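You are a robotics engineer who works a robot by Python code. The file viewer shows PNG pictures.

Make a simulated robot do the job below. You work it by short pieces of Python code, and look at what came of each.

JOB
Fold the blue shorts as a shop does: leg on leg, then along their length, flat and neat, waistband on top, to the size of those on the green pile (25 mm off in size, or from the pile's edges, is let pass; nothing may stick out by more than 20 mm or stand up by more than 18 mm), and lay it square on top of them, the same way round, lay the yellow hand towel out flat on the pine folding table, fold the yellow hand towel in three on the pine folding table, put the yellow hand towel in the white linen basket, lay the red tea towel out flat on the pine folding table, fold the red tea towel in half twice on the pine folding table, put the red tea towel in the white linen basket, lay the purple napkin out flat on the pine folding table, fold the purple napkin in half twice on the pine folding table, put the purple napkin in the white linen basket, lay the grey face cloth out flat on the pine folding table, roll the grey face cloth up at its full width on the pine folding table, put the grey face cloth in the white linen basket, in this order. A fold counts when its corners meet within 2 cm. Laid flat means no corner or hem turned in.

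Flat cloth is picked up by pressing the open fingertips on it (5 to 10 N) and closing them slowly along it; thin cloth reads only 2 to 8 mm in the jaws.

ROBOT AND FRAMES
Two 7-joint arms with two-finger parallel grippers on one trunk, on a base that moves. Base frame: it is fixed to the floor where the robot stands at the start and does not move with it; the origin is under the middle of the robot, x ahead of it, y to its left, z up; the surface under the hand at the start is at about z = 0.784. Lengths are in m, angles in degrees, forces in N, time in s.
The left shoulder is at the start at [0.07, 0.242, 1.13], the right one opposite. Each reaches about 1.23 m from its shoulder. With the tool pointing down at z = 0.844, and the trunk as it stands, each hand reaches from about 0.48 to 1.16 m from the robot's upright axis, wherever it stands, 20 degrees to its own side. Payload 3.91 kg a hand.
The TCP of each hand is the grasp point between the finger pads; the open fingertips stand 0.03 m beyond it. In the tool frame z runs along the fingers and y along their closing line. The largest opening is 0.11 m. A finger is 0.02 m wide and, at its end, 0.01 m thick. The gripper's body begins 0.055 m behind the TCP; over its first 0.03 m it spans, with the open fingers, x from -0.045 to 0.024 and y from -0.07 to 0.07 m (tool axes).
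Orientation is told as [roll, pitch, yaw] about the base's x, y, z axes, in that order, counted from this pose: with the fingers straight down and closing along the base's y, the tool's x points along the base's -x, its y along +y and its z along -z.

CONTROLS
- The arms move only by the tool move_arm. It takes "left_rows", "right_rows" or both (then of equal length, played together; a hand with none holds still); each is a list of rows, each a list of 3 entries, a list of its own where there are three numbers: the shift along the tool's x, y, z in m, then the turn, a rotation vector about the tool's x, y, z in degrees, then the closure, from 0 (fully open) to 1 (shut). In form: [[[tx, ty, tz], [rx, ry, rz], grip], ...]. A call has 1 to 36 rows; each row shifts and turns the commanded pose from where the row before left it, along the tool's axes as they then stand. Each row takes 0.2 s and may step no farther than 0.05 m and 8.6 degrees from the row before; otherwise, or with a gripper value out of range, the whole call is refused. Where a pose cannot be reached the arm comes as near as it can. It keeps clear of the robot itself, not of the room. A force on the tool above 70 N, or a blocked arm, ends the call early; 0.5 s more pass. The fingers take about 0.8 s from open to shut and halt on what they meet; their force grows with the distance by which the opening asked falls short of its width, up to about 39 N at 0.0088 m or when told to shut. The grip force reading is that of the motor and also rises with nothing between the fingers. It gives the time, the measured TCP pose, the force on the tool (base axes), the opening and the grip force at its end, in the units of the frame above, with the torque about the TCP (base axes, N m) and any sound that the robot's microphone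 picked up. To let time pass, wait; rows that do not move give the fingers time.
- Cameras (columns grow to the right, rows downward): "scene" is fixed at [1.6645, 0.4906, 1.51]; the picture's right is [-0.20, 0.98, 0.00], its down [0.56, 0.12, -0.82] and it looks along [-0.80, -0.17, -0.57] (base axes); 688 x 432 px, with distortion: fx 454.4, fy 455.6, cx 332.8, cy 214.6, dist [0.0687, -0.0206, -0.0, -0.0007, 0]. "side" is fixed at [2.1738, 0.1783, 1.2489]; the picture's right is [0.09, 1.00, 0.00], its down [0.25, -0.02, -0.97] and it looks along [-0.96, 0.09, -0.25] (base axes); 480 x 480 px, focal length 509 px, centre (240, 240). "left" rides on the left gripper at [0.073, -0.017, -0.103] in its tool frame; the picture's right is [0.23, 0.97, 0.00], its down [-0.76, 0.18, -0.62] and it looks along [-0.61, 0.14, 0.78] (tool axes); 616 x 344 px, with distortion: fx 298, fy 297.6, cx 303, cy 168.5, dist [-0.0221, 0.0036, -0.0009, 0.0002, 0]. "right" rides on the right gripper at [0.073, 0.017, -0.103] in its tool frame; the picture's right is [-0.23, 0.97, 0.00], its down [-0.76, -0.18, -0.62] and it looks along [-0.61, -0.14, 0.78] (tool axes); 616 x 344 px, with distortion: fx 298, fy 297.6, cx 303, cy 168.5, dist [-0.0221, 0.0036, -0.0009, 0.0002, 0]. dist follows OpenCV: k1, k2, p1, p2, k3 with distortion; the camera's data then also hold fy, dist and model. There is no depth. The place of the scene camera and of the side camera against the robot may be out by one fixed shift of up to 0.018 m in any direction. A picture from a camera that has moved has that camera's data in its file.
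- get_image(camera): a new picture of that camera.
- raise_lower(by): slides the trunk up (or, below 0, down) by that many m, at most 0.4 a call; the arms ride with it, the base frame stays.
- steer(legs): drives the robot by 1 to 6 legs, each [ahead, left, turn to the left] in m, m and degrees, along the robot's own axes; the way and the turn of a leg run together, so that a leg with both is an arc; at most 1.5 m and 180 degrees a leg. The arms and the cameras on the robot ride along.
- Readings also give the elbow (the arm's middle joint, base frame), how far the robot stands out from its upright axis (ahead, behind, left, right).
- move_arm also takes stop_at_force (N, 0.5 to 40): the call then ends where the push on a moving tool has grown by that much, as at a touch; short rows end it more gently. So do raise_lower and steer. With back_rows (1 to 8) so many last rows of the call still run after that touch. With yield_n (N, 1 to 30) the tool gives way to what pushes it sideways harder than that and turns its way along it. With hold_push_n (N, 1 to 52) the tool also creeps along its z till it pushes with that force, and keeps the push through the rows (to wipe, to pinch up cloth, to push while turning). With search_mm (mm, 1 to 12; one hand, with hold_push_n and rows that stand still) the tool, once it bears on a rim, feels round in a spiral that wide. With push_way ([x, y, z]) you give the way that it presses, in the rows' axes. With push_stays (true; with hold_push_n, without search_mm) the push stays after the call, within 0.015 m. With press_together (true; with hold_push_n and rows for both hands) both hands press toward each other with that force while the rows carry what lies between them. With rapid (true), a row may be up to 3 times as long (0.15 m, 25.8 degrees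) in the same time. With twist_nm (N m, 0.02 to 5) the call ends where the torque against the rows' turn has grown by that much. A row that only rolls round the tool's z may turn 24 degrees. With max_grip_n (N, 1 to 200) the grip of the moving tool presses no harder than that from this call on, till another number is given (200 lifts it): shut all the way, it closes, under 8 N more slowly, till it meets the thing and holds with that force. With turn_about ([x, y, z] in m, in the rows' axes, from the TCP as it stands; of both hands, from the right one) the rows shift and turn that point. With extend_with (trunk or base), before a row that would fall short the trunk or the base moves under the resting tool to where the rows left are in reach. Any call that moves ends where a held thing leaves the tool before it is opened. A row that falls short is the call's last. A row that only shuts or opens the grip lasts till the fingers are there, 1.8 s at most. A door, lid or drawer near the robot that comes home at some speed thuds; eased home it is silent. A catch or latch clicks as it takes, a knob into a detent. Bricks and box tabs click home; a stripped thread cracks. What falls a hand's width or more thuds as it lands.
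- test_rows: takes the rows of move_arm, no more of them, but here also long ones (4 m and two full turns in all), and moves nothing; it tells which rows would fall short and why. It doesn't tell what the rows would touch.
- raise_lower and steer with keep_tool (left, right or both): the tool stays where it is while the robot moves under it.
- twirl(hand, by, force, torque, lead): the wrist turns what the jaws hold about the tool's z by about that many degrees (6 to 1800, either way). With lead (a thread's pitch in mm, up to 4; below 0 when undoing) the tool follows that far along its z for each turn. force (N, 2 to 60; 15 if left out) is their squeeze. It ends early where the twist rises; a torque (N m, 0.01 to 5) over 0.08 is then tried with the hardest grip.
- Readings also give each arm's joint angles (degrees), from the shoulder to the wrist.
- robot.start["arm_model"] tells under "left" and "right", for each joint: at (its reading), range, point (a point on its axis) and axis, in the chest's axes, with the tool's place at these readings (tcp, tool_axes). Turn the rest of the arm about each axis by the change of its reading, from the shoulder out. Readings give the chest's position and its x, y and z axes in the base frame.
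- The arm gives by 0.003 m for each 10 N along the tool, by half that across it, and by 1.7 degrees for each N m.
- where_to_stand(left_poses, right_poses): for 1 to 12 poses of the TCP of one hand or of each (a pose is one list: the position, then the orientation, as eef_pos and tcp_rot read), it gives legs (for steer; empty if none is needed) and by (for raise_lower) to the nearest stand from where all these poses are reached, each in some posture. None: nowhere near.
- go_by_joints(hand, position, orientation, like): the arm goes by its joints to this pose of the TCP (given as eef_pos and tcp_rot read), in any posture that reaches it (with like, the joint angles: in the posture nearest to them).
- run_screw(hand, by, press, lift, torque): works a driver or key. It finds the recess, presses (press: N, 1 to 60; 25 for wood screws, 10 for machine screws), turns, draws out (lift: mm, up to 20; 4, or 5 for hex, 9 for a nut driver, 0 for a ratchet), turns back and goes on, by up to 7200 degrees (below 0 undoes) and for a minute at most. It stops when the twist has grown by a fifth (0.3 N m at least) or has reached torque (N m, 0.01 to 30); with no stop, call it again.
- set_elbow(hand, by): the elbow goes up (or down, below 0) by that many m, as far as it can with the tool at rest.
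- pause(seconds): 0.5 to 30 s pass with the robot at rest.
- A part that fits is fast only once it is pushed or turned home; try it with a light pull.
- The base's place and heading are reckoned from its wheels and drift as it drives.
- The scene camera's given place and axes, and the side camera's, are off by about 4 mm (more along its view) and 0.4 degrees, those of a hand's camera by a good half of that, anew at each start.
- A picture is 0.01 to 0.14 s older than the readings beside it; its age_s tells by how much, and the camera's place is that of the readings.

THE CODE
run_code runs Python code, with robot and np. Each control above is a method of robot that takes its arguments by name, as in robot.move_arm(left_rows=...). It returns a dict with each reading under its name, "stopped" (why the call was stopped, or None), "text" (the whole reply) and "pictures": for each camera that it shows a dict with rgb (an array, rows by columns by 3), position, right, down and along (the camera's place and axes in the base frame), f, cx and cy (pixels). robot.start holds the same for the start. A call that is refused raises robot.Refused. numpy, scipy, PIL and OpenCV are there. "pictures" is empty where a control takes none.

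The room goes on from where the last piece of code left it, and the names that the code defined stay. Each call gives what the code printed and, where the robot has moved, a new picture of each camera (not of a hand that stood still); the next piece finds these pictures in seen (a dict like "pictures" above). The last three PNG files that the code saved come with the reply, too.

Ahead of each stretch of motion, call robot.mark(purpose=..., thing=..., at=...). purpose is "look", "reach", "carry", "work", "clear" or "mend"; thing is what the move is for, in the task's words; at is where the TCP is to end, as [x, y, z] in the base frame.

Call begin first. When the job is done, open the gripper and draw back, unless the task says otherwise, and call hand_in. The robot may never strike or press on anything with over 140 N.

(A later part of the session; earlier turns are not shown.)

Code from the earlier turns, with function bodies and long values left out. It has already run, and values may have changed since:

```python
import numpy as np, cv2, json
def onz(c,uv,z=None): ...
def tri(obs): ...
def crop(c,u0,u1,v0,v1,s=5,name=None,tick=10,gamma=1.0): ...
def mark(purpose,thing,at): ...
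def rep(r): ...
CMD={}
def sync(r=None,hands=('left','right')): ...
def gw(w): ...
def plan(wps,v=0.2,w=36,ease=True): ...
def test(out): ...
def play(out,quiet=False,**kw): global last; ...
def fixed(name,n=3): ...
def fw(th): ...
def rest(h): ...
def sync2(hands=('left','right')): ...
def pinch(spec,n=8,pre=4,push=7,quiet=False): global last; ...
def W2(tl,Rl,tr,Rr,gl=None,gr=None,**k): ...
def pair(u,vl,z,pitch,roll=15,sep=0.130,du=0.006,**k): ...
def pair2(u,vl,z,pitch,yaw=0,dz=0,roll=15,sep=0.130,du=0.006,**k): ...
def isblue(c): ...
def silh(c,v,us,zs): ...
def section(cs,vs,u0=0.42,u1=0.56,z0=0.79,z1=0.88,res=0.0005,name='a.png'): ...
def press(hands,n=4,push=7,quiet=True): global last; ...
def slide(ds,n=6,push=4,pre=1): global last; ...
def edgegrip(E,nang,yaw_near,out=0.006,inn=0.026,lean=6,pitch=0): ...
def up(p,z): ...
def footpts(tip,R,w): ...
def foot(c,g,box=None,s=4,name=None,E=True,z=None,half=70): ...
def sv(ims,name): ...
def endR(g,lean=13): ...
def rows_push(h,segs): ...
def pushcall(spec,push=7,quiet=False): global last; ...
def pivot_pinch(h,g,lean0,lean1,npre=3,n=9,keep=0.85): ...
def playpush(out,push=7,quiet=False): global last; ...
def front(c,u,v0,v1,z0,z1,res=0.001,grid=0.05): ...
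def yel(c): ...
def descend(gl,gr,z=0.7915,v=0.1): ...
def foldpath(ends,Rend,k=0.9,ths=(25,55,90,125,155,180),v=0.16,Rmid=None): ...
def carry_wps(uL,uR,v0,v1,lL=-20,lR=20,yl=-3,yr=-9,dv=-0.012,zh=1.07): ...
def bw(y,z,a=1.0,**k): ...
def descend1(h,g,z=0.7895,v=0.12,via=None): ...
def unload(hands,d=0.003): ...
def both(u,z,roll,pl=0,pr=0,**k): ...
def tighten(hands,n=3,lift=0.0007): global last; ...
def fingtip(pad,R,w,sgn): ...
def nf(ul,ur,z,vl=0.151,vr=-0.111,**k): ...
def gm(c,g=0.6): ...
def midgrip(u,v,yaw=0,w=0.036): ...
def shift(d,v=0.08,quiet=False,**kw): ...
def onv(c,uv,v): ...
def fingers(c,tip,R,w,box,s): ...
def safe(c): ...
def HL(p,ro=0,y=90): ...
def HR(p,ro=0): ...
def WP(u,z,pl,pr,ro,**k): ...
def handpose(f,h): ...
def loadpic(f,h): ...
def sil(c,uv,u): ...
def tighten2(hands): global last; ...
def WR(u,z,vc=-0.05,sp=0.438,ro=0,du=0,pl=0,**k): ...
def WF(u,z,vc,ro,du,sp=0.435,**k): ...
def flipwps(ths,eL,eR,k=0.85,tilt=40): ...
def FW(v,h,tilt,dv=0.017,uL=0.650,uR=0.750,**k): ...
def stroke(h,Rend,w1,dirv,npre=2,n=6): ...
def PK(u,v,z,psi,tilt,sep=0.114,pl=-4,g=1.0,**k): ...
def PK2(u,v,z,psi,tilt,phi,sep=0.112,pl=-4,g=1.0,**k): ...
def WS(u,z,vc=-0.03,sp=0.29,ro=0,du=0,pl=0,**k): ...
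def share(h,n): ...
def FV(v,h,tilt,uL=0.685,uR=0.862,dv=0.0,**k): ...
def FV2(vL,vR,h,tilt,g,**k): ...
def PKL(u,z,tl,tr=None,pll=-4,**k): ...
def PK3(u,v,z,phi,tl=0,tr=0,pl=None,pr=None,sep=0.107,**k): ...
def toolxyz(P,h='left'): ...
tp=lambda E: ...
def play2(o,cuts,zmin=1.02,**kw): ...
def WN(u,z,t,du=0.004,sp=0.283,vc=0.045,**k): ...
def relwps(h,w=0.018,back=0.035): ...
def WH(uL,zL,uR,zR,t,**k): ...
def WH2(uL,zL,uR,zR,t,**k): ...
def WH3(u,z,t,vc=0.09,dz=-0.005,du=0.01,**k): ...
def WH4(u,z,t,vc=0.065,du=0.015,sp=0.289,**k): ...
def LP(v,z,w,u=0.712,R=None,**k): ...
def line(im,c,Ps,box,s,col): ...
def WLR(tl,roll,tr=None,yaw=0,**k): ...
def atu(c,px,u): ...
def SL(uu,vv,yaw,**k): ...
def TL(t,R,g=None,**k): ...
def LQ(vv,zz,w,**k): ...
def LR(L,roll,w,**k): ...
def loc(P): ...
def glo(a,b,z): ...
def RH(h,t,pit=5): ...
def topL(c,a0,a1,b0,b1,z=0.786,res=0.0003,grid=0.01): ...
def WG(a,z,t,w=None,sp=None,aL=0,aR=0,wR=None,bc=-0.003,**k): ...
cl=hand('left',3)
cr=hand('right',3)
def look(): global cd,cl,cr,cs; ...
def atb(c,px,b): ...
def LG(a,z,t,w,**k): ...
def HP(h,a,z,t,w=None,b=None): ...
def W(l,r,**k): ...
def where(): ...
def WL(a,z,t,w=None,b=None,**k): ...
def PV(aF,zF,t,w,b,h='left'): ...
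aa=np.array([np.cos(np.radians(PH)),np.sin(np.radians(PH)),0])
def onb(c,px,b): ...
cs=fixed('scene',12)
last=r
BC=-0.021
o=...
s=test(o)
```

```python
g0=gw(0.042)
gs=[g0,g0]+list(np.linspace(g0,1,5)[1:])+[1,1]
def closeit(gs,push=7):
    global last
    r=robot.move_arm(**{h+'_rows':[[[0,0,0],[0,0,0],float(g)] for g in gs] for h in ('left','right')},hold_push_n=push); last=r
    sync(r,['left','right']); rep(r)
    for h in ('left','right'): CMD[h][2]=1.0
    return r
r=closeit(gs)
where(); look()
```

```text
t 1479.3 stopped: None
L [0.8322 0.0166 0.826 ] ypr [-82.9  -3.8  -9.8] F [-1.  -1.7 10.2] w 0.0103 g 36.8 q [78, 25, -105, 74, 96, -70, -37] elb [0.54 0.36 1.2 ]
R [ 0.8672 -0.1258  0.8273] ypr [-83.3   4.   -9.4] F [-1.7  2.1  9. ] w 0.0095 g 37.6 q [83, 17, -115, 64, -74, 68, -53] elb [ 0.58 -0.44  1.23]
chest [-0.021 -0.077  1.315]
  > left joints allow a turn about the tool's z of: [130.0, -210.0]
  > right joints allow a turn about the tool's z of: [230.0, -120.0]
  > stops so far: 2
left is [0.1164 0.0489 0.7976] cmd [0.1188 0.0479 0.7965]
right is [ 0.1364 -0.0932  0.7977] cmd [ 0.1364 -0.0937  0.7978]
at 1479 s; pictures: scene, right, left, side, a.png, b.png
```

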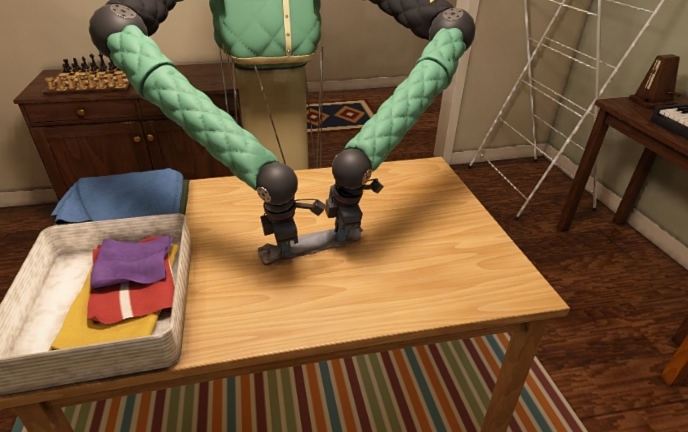

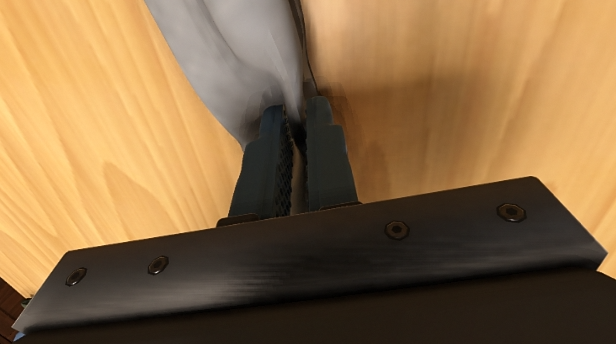

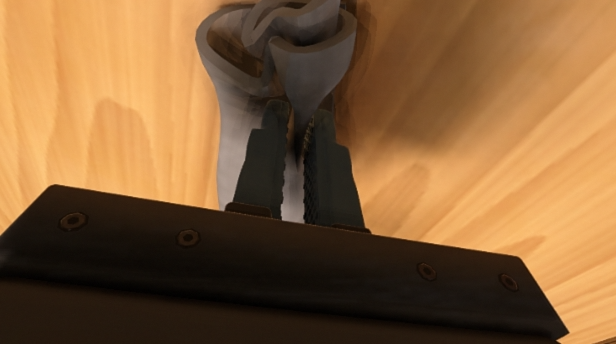

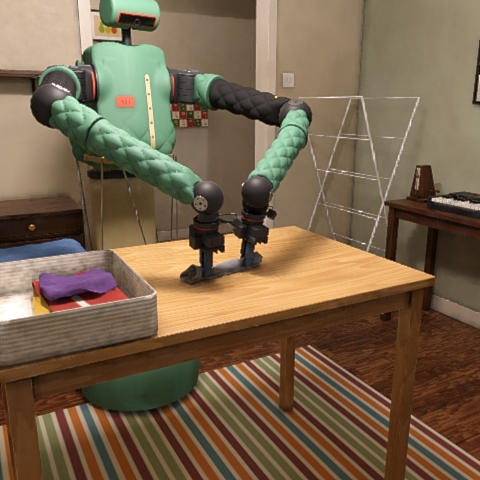

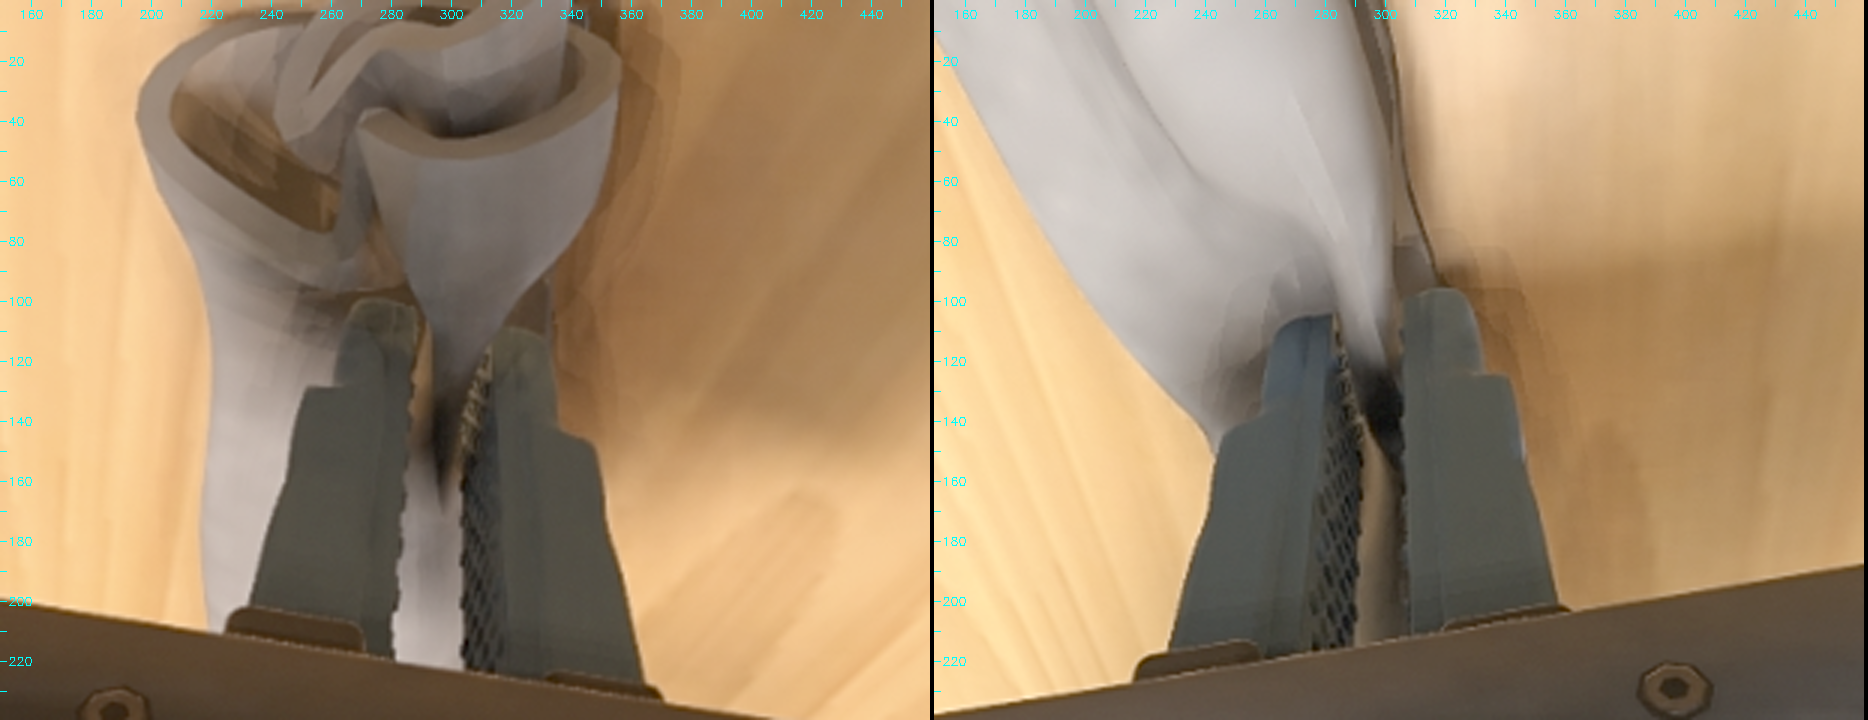

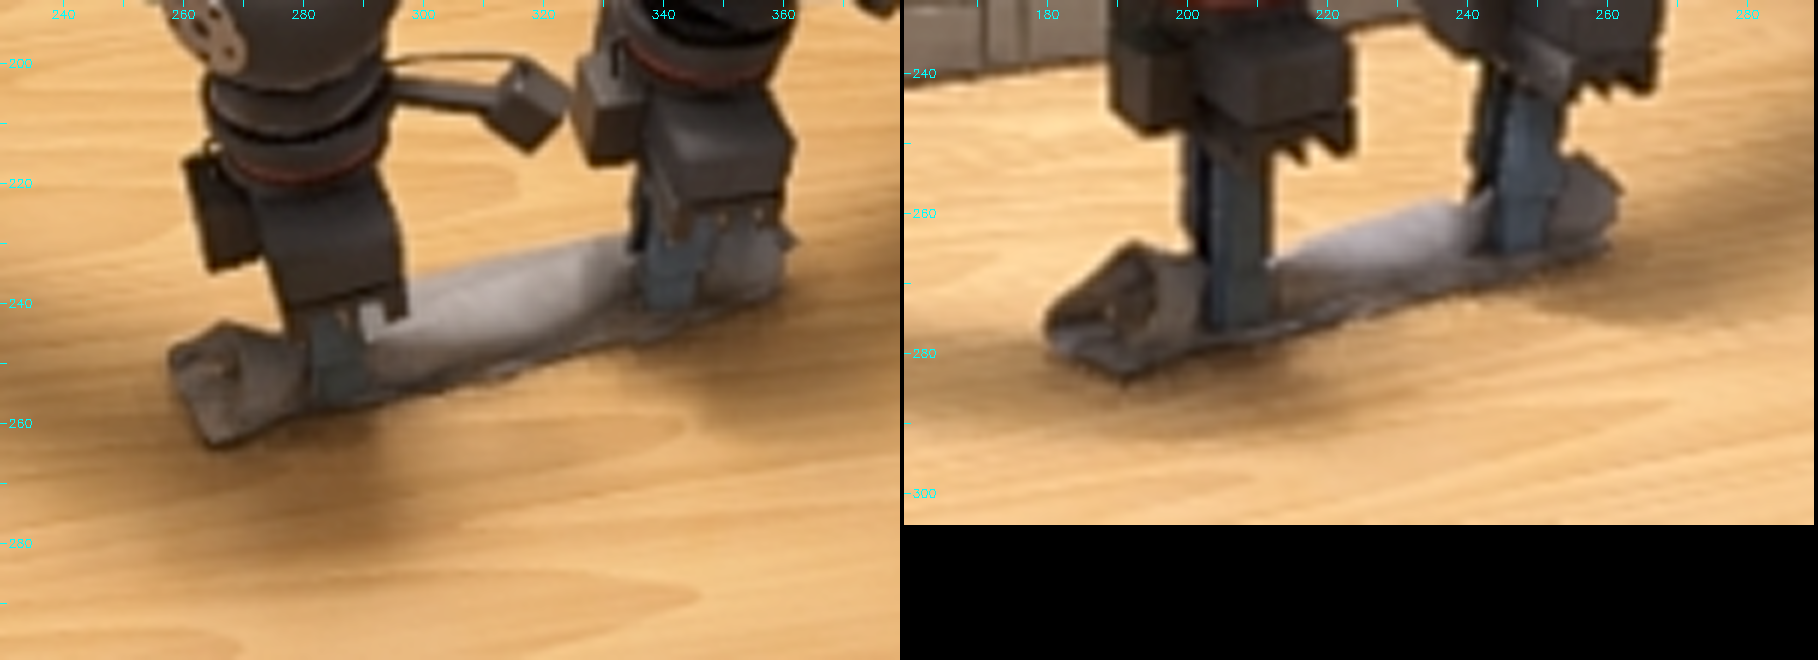

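```python
sync2()
mark('mend','grey face cloth',glo(0.052,BC,0.82))
o=plan([W((0.112,0.812,-10),(0.131,0.812,-10)),W((0.085,0.826,-15),(0.097,0.826,-15)),W((0.052,0.823,-26),(0.056,0.823,-26))],v=0.05,w=20)
s=test(o); print(s[:200])
if s.startswith('every'): play(o)
where(); look()
```

```text
every row is in reach
t 1481.8 stopped: None
L [0.7736 0.0109 0.8484] ypr [-80.9  -3.5 -25.6] F [-0.2 -1.9 -0.4] w 0.0092 g 31.8 q [77, 27, -103, 76, 107, -81, -36] elb [0.54 0.38 1.2 ]
R [ 0.7954 -0.1329  0.8493] ypr [-84.8   3.2 -25.7] F [-0.6  1.3  0.3] w 0.0091 g 36.0 q [84, 19, -114, 70, -66, 80, -51] elb [ 0.57 -0.46  1.24]
chest [-0.02  -0.077  1.313]
  > left joints allow a turn about the tool's z of: [130.0, -220.0]
  > right joints allow a turn about the tool's z of: [230.0, -120.0]
  > stops so far: 2
  ! off left [ 0.0008  0.0004 -0.006 ] 0.6
  ! off right [-0.0011  0.0009 -0.0046] 0.5
left is [0.0499 0.0495 0.8223] cmd [0.051  0.049  0.8275]
right is [ 0.0565 -0.0922  0.8231] cmd [ 0.057 -0.093  0.827]
at 1483 s; pictures: scene, right, left, side, a.png, b.png
```

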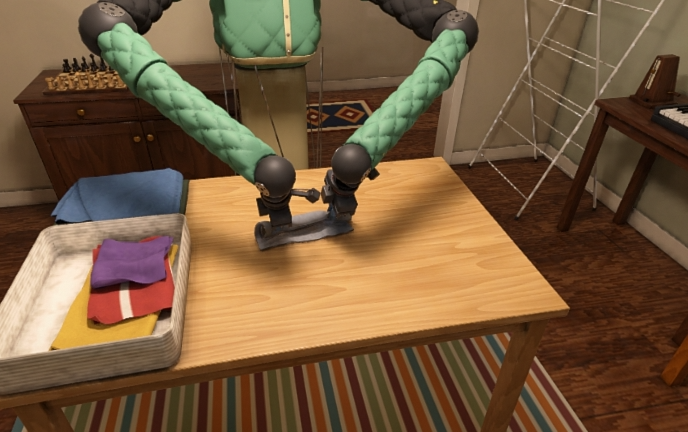

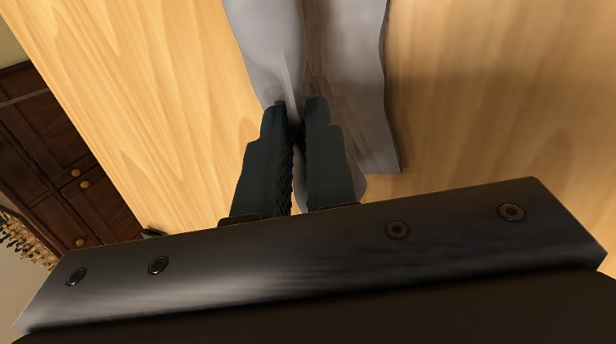

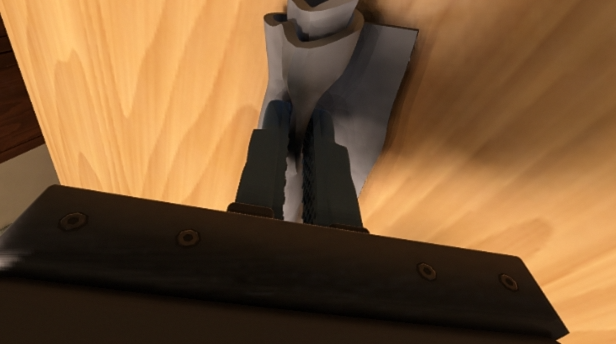

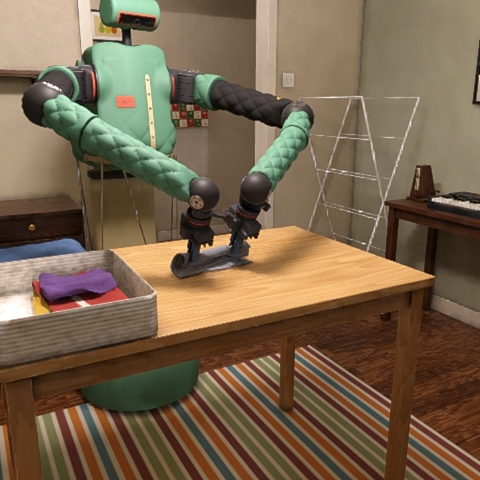

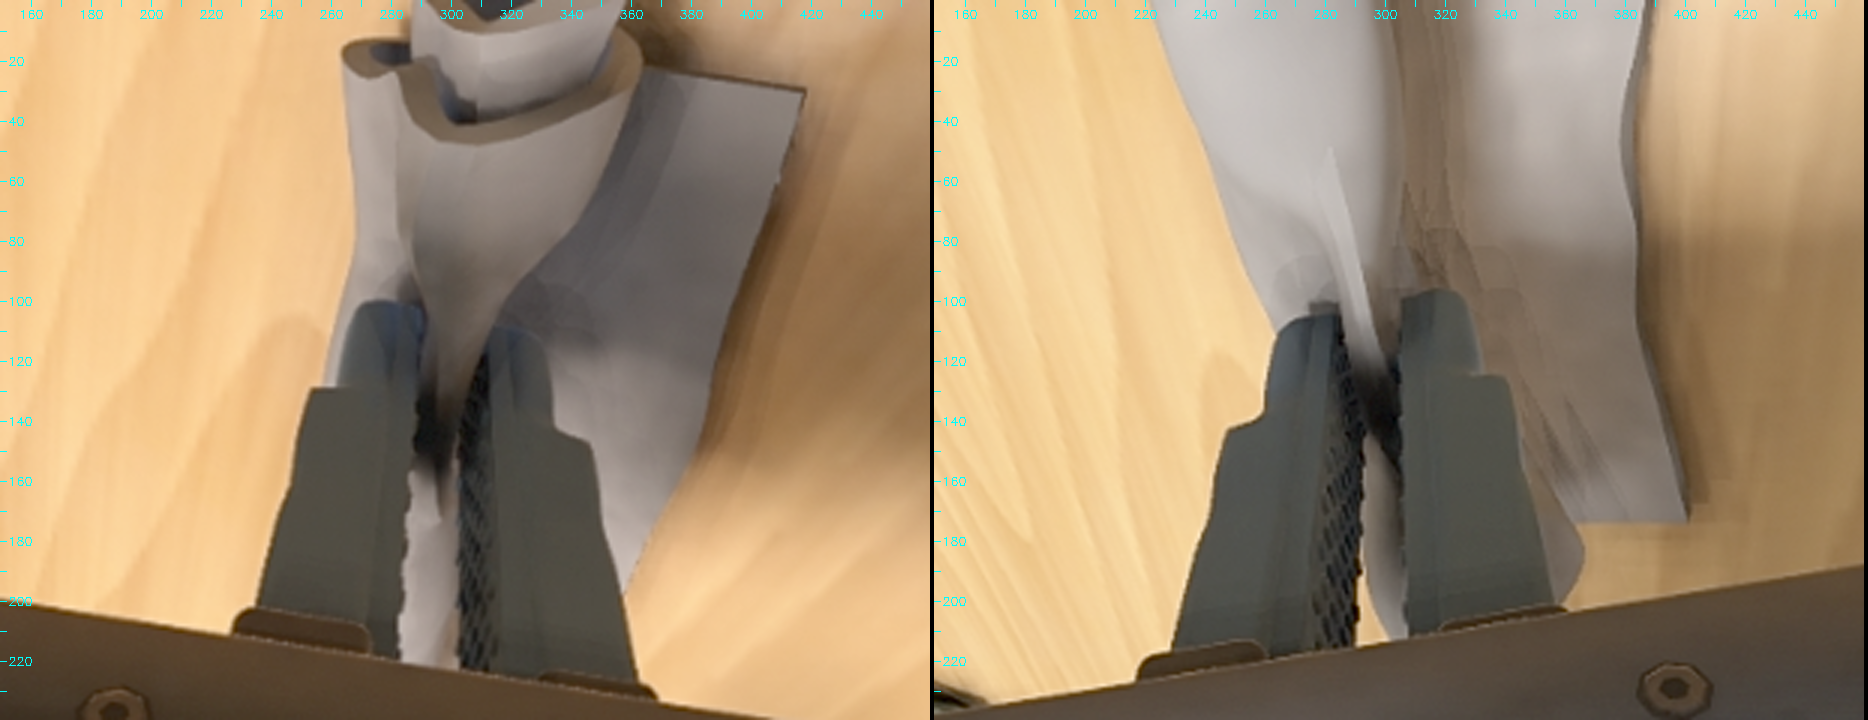

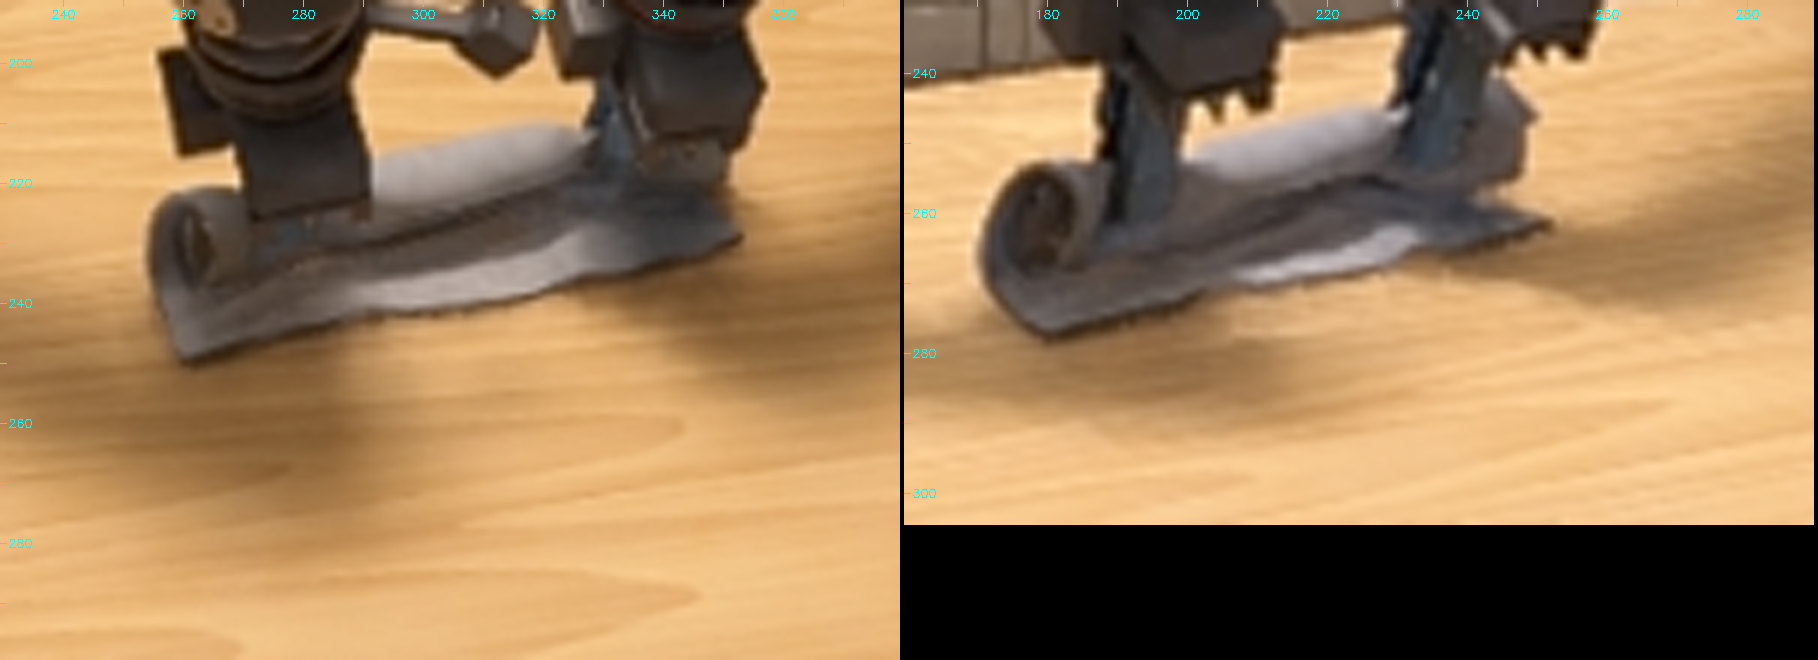

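```python
print(loc(onz(cl,(417,30),0.788)).round(3),loc(onz(cl,(385,140),0.788)).round(3),loc(onz(cr,(383,20),0.788)).round(3),loc(onz(cr,(400,172),0.788)).round(3))
mark('mend','grey face cloth',glo(0.056,BC,0.806))
o=plan([W((0.053,0.816,-42),(0.057,0.816,-42)),W((0.056,0.806,-56),(0.060,0.806,-56))],v=0.04,w=22)
s=test(o); print(s[:200])
if s.startswith('every'): play(o)
where(); look()
```

```text
[0.083 0.101 0.788] [0.094 0.042 0.788] [ 0.093 -0.06   0.788] [ 0.096 -0.149  0.788]
every row is in reach
t 1485.2 stopped: None
L [0.7894 0.0121 0.8226] ypr [-79.4  -2.2 -55.3] F [-0.1 -0.9 -0.2] w 0.0091 g 31.2 q [71, 16, -100, 49, 125, -106, -48] elb [0.55 0.28 1.13]
R [ 0.8118 -0.1323  0.8241] ypr [-86.2   2.  -55.9] F [-0.6  1.7  0.2] w 0.009 g 34.4 q [74, 5, -114, 36, -52, 113, -65] elb [ 0.57 -0.33  1.15]
chest [-0.019 -0.077  1.314]
  > left joints allow a turn about the tool's z of: [120.0, -230.0]
  > right joints allow a turn about the tool's z of: [240.0, -110.0]
  > stops so far: 2
  ! off left [ 0.0011 -0.0004 -0.0046] 0.8
  ! off right [-0.0002 -0.0003 -0.0026] 0.3
left is [0.0553 0.0476 0.8046] cmd [0.055  0.049  0.8105]
right is [ 0.0604 -0.0925  0.8057] cmd [ 0.061 -0.093  0.81 ]
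at 1485 s; pictures: scene, right, left, side, a.png, b.png
```

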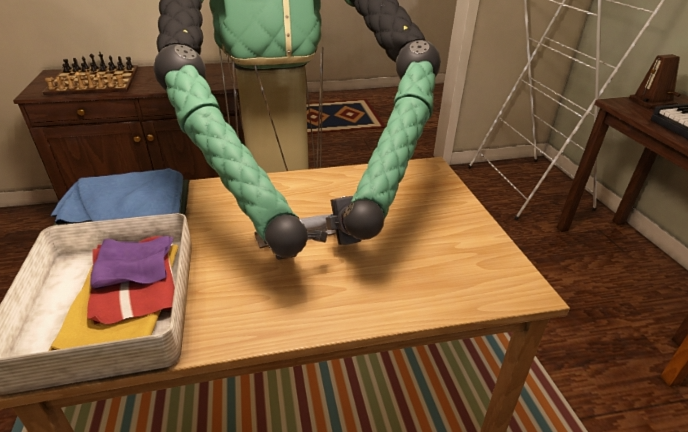

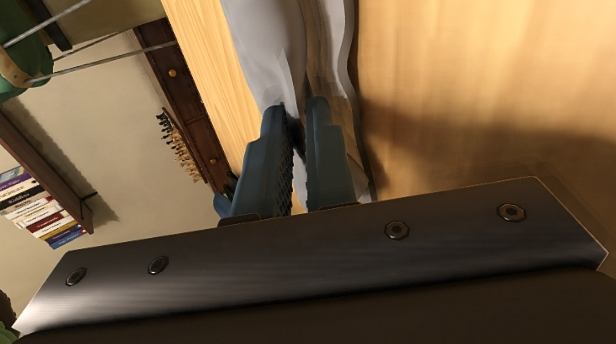

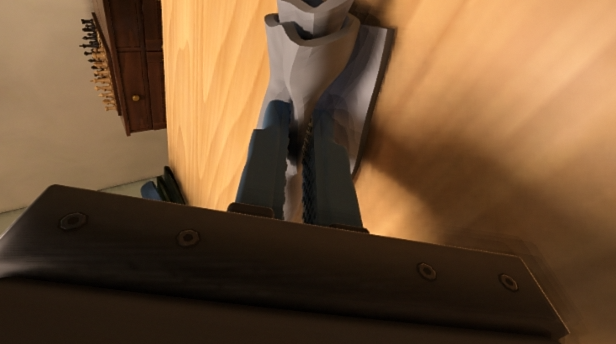

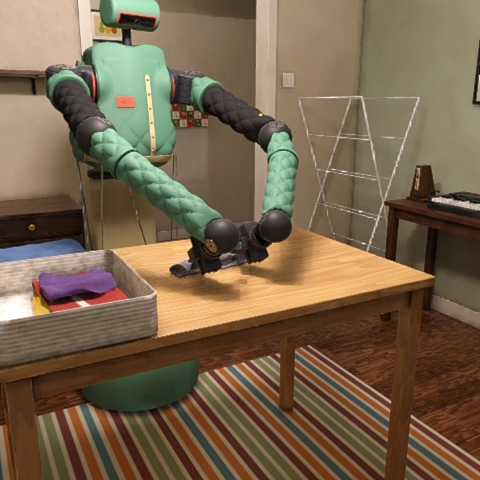

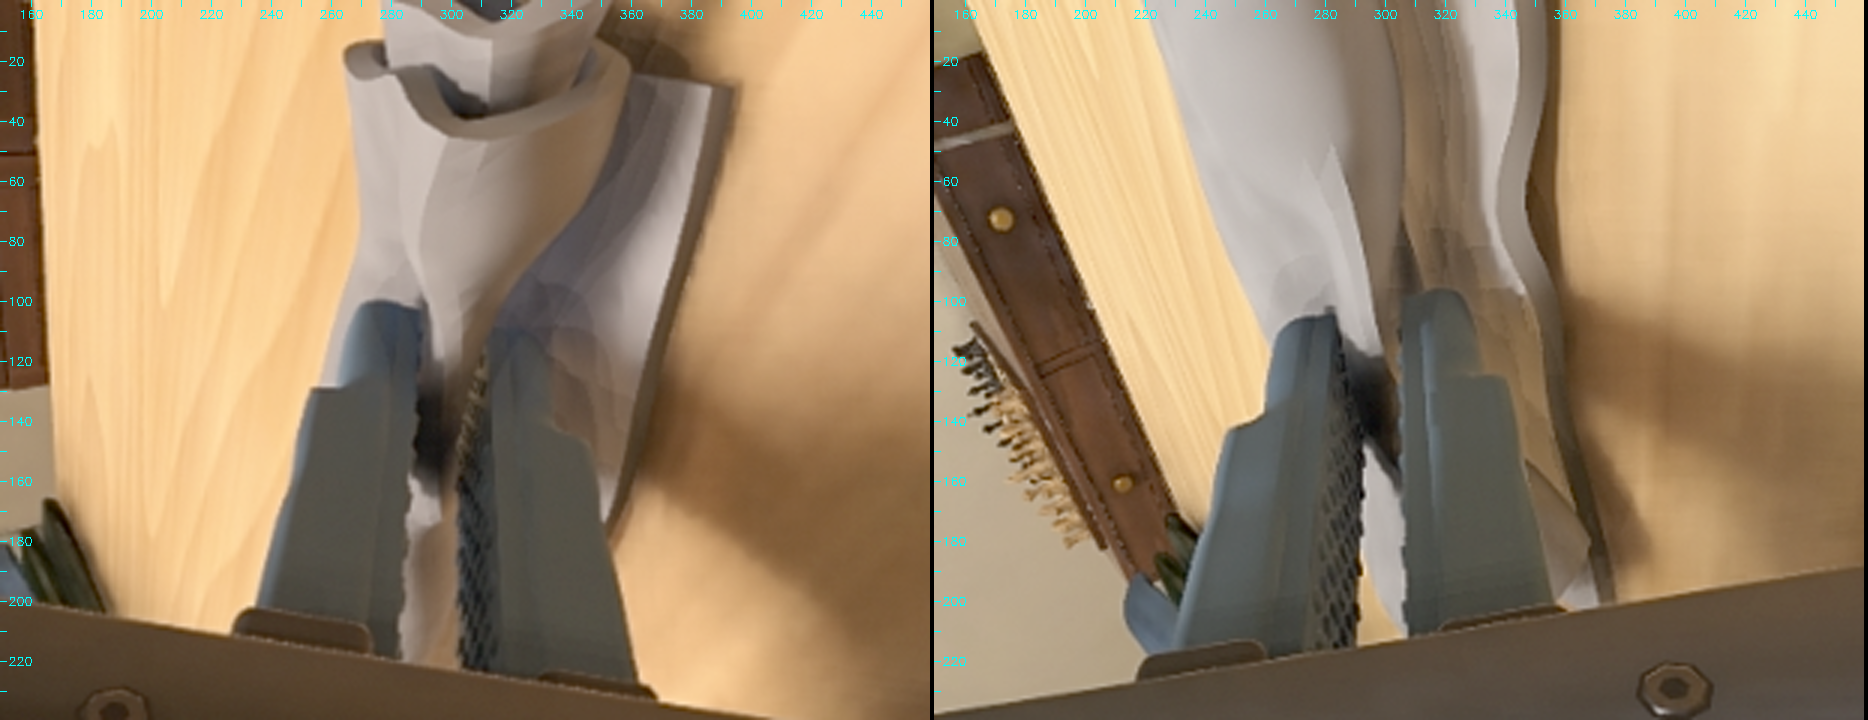

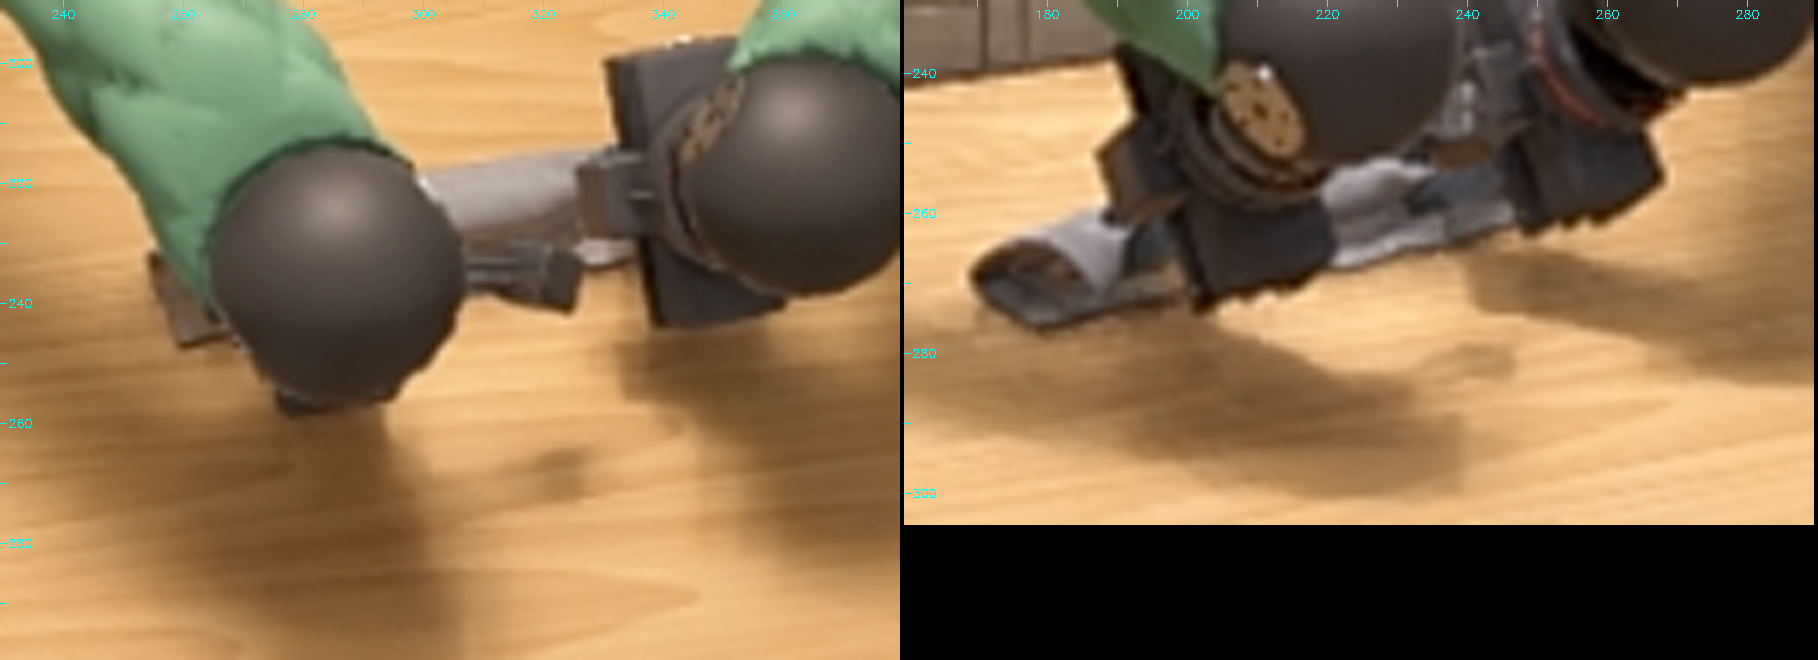

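```python
cs=fixed('scene',8); cd=fixed('side',8)
sv([crop(cs,245,285,215,260,20,gamma=0.6,tick=5),crop(cd,162,202,247,292,20,gamma=0.6,tick=5)],'a.png')
for n_,a_,b_ in (('back',(254.5,233),(169,269)),('tail',(259.5,247),(179,276.5))):
    P,e=tri([(cs,a_),(cd,b_)]); print(n_,loc(P).round(3),e)
print(onb(cd,(188,271),-0.125).round(3),onb(cd,(180,264),-0.135).round(3))
print(loc(onz(cl,(388,28),0.788)).round(3),loc(onz(cl,(360,140),0.788)).round(3),loc(onz(cr,(345,20),0.788)).round(3),loc(onz(cr,(366,190),0.788)).round(3))
print([loc(onz(cr,(224,0),z)).round(3) for z in (0.80,0.81,0.82)],[loc(onz(cr,(305,20),z)).round(3) for z in (0.795,0.805,0.815)])
```

```text
back [ 0.032 -0.151  0.793] [[-0.1, -0.0], [0.0, 0.1]]
tail [ 0.084 -0.147  0.785] [[0.2, 0.2], [-0.2, -0.1]]
[ 0.097 -0.125  0.8  ] [ 0.07  -0.135  0.815]
[0.074 0.102 0.788] [0.084 0.054 0.788] [ 0.085 -0.052  0.788] [ 0.083 -0.14   0.788]
[array([-0.005, -0.037,  0.8  ]), array([ 0.023, -0.036,  0.81 ]), array([ 0.051, -0.035,  0.82 ])] [array([ 0.068, -0.05 ,  0.795]), array([ 0.084, -0.047,  0.805]), array([ 0.1  , -0.044,  0.815])]
at 1485 s; pictures: a.png
```

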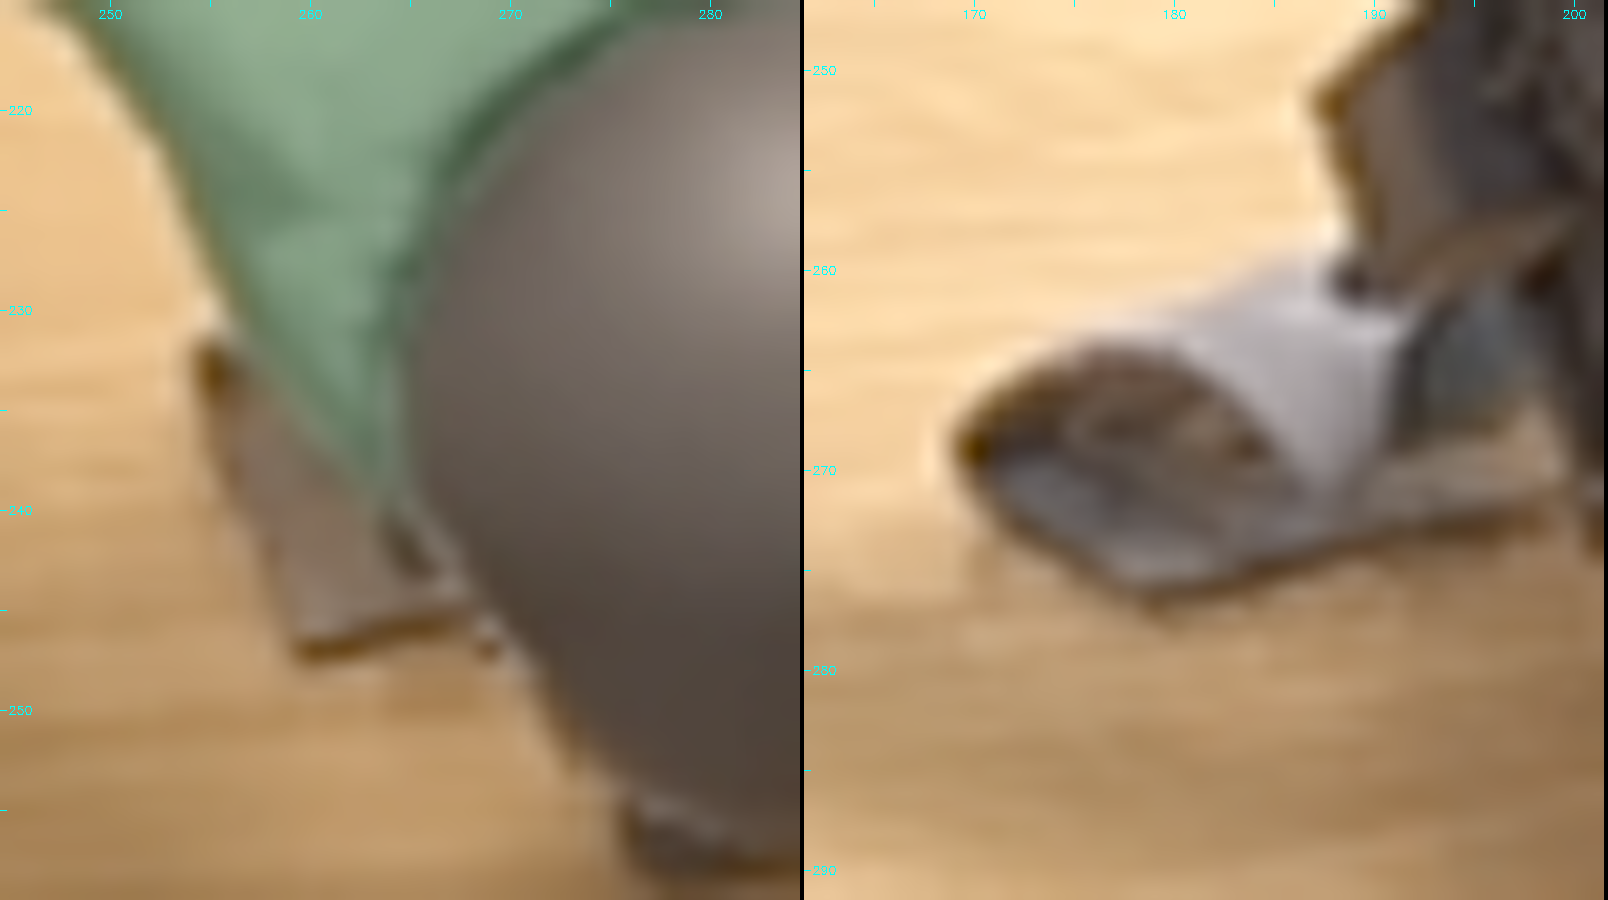

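```python
def LP(a,z,t,w):
    th=np.radians(abs(t)); return (a-np.cos(th)*w/2,z+np.sin(th)*w/2,t,w)
def WLp(a,z,t,w,dR=0.004,**k): return W(LP(a,z,t,w),LP(a+dR,z,t,w),**k)
mark('clear','grey face cloth',glo(0.075,BC,0.875))
o=plan([WLp(0.0585,0.803,-54,0.026,n=5),WLp(0.0585,0.803,-54,0.026,n=1),
        WLp(0.070,0.803,-38,0.033,v=0.04),WLp(0.083,0.808,-22,0.040,v=0.04),WLp(0.096,0.832,-12,0.05,v=0.06),
        W((0.075,0.878,0,0.07),(0.075,0.878,0,0.07))],v=0.08,w=24)
s=test(o); print(s[:200])
if s.startswith('every'): play(o,quiet=True)
where(); look()
sv([topL(cl,-0.02,0.14,-0.18,0.14,0.80,res=0.00035),topL(cr,-0.02,0.14,-0.18,0.14,0.80,res=0.00035)],'c.png')
```

```text
every row is in reach
  ! off left [ 0.0015 -0.0014 -0.0069] 0.0
  ! off right [ 0.0011  0.0004 -0.0041] 0.3
left is [0.0738 0.0489 0.8763] cmd [0.074  0.049  0.8825]
right is [ 0.0775 -0.0915  0.8795] cmd [ 0.076 -0.093  0.882]
at 1489 s; pictures: scene, right, left, side, a.png, b.png, c.png
```

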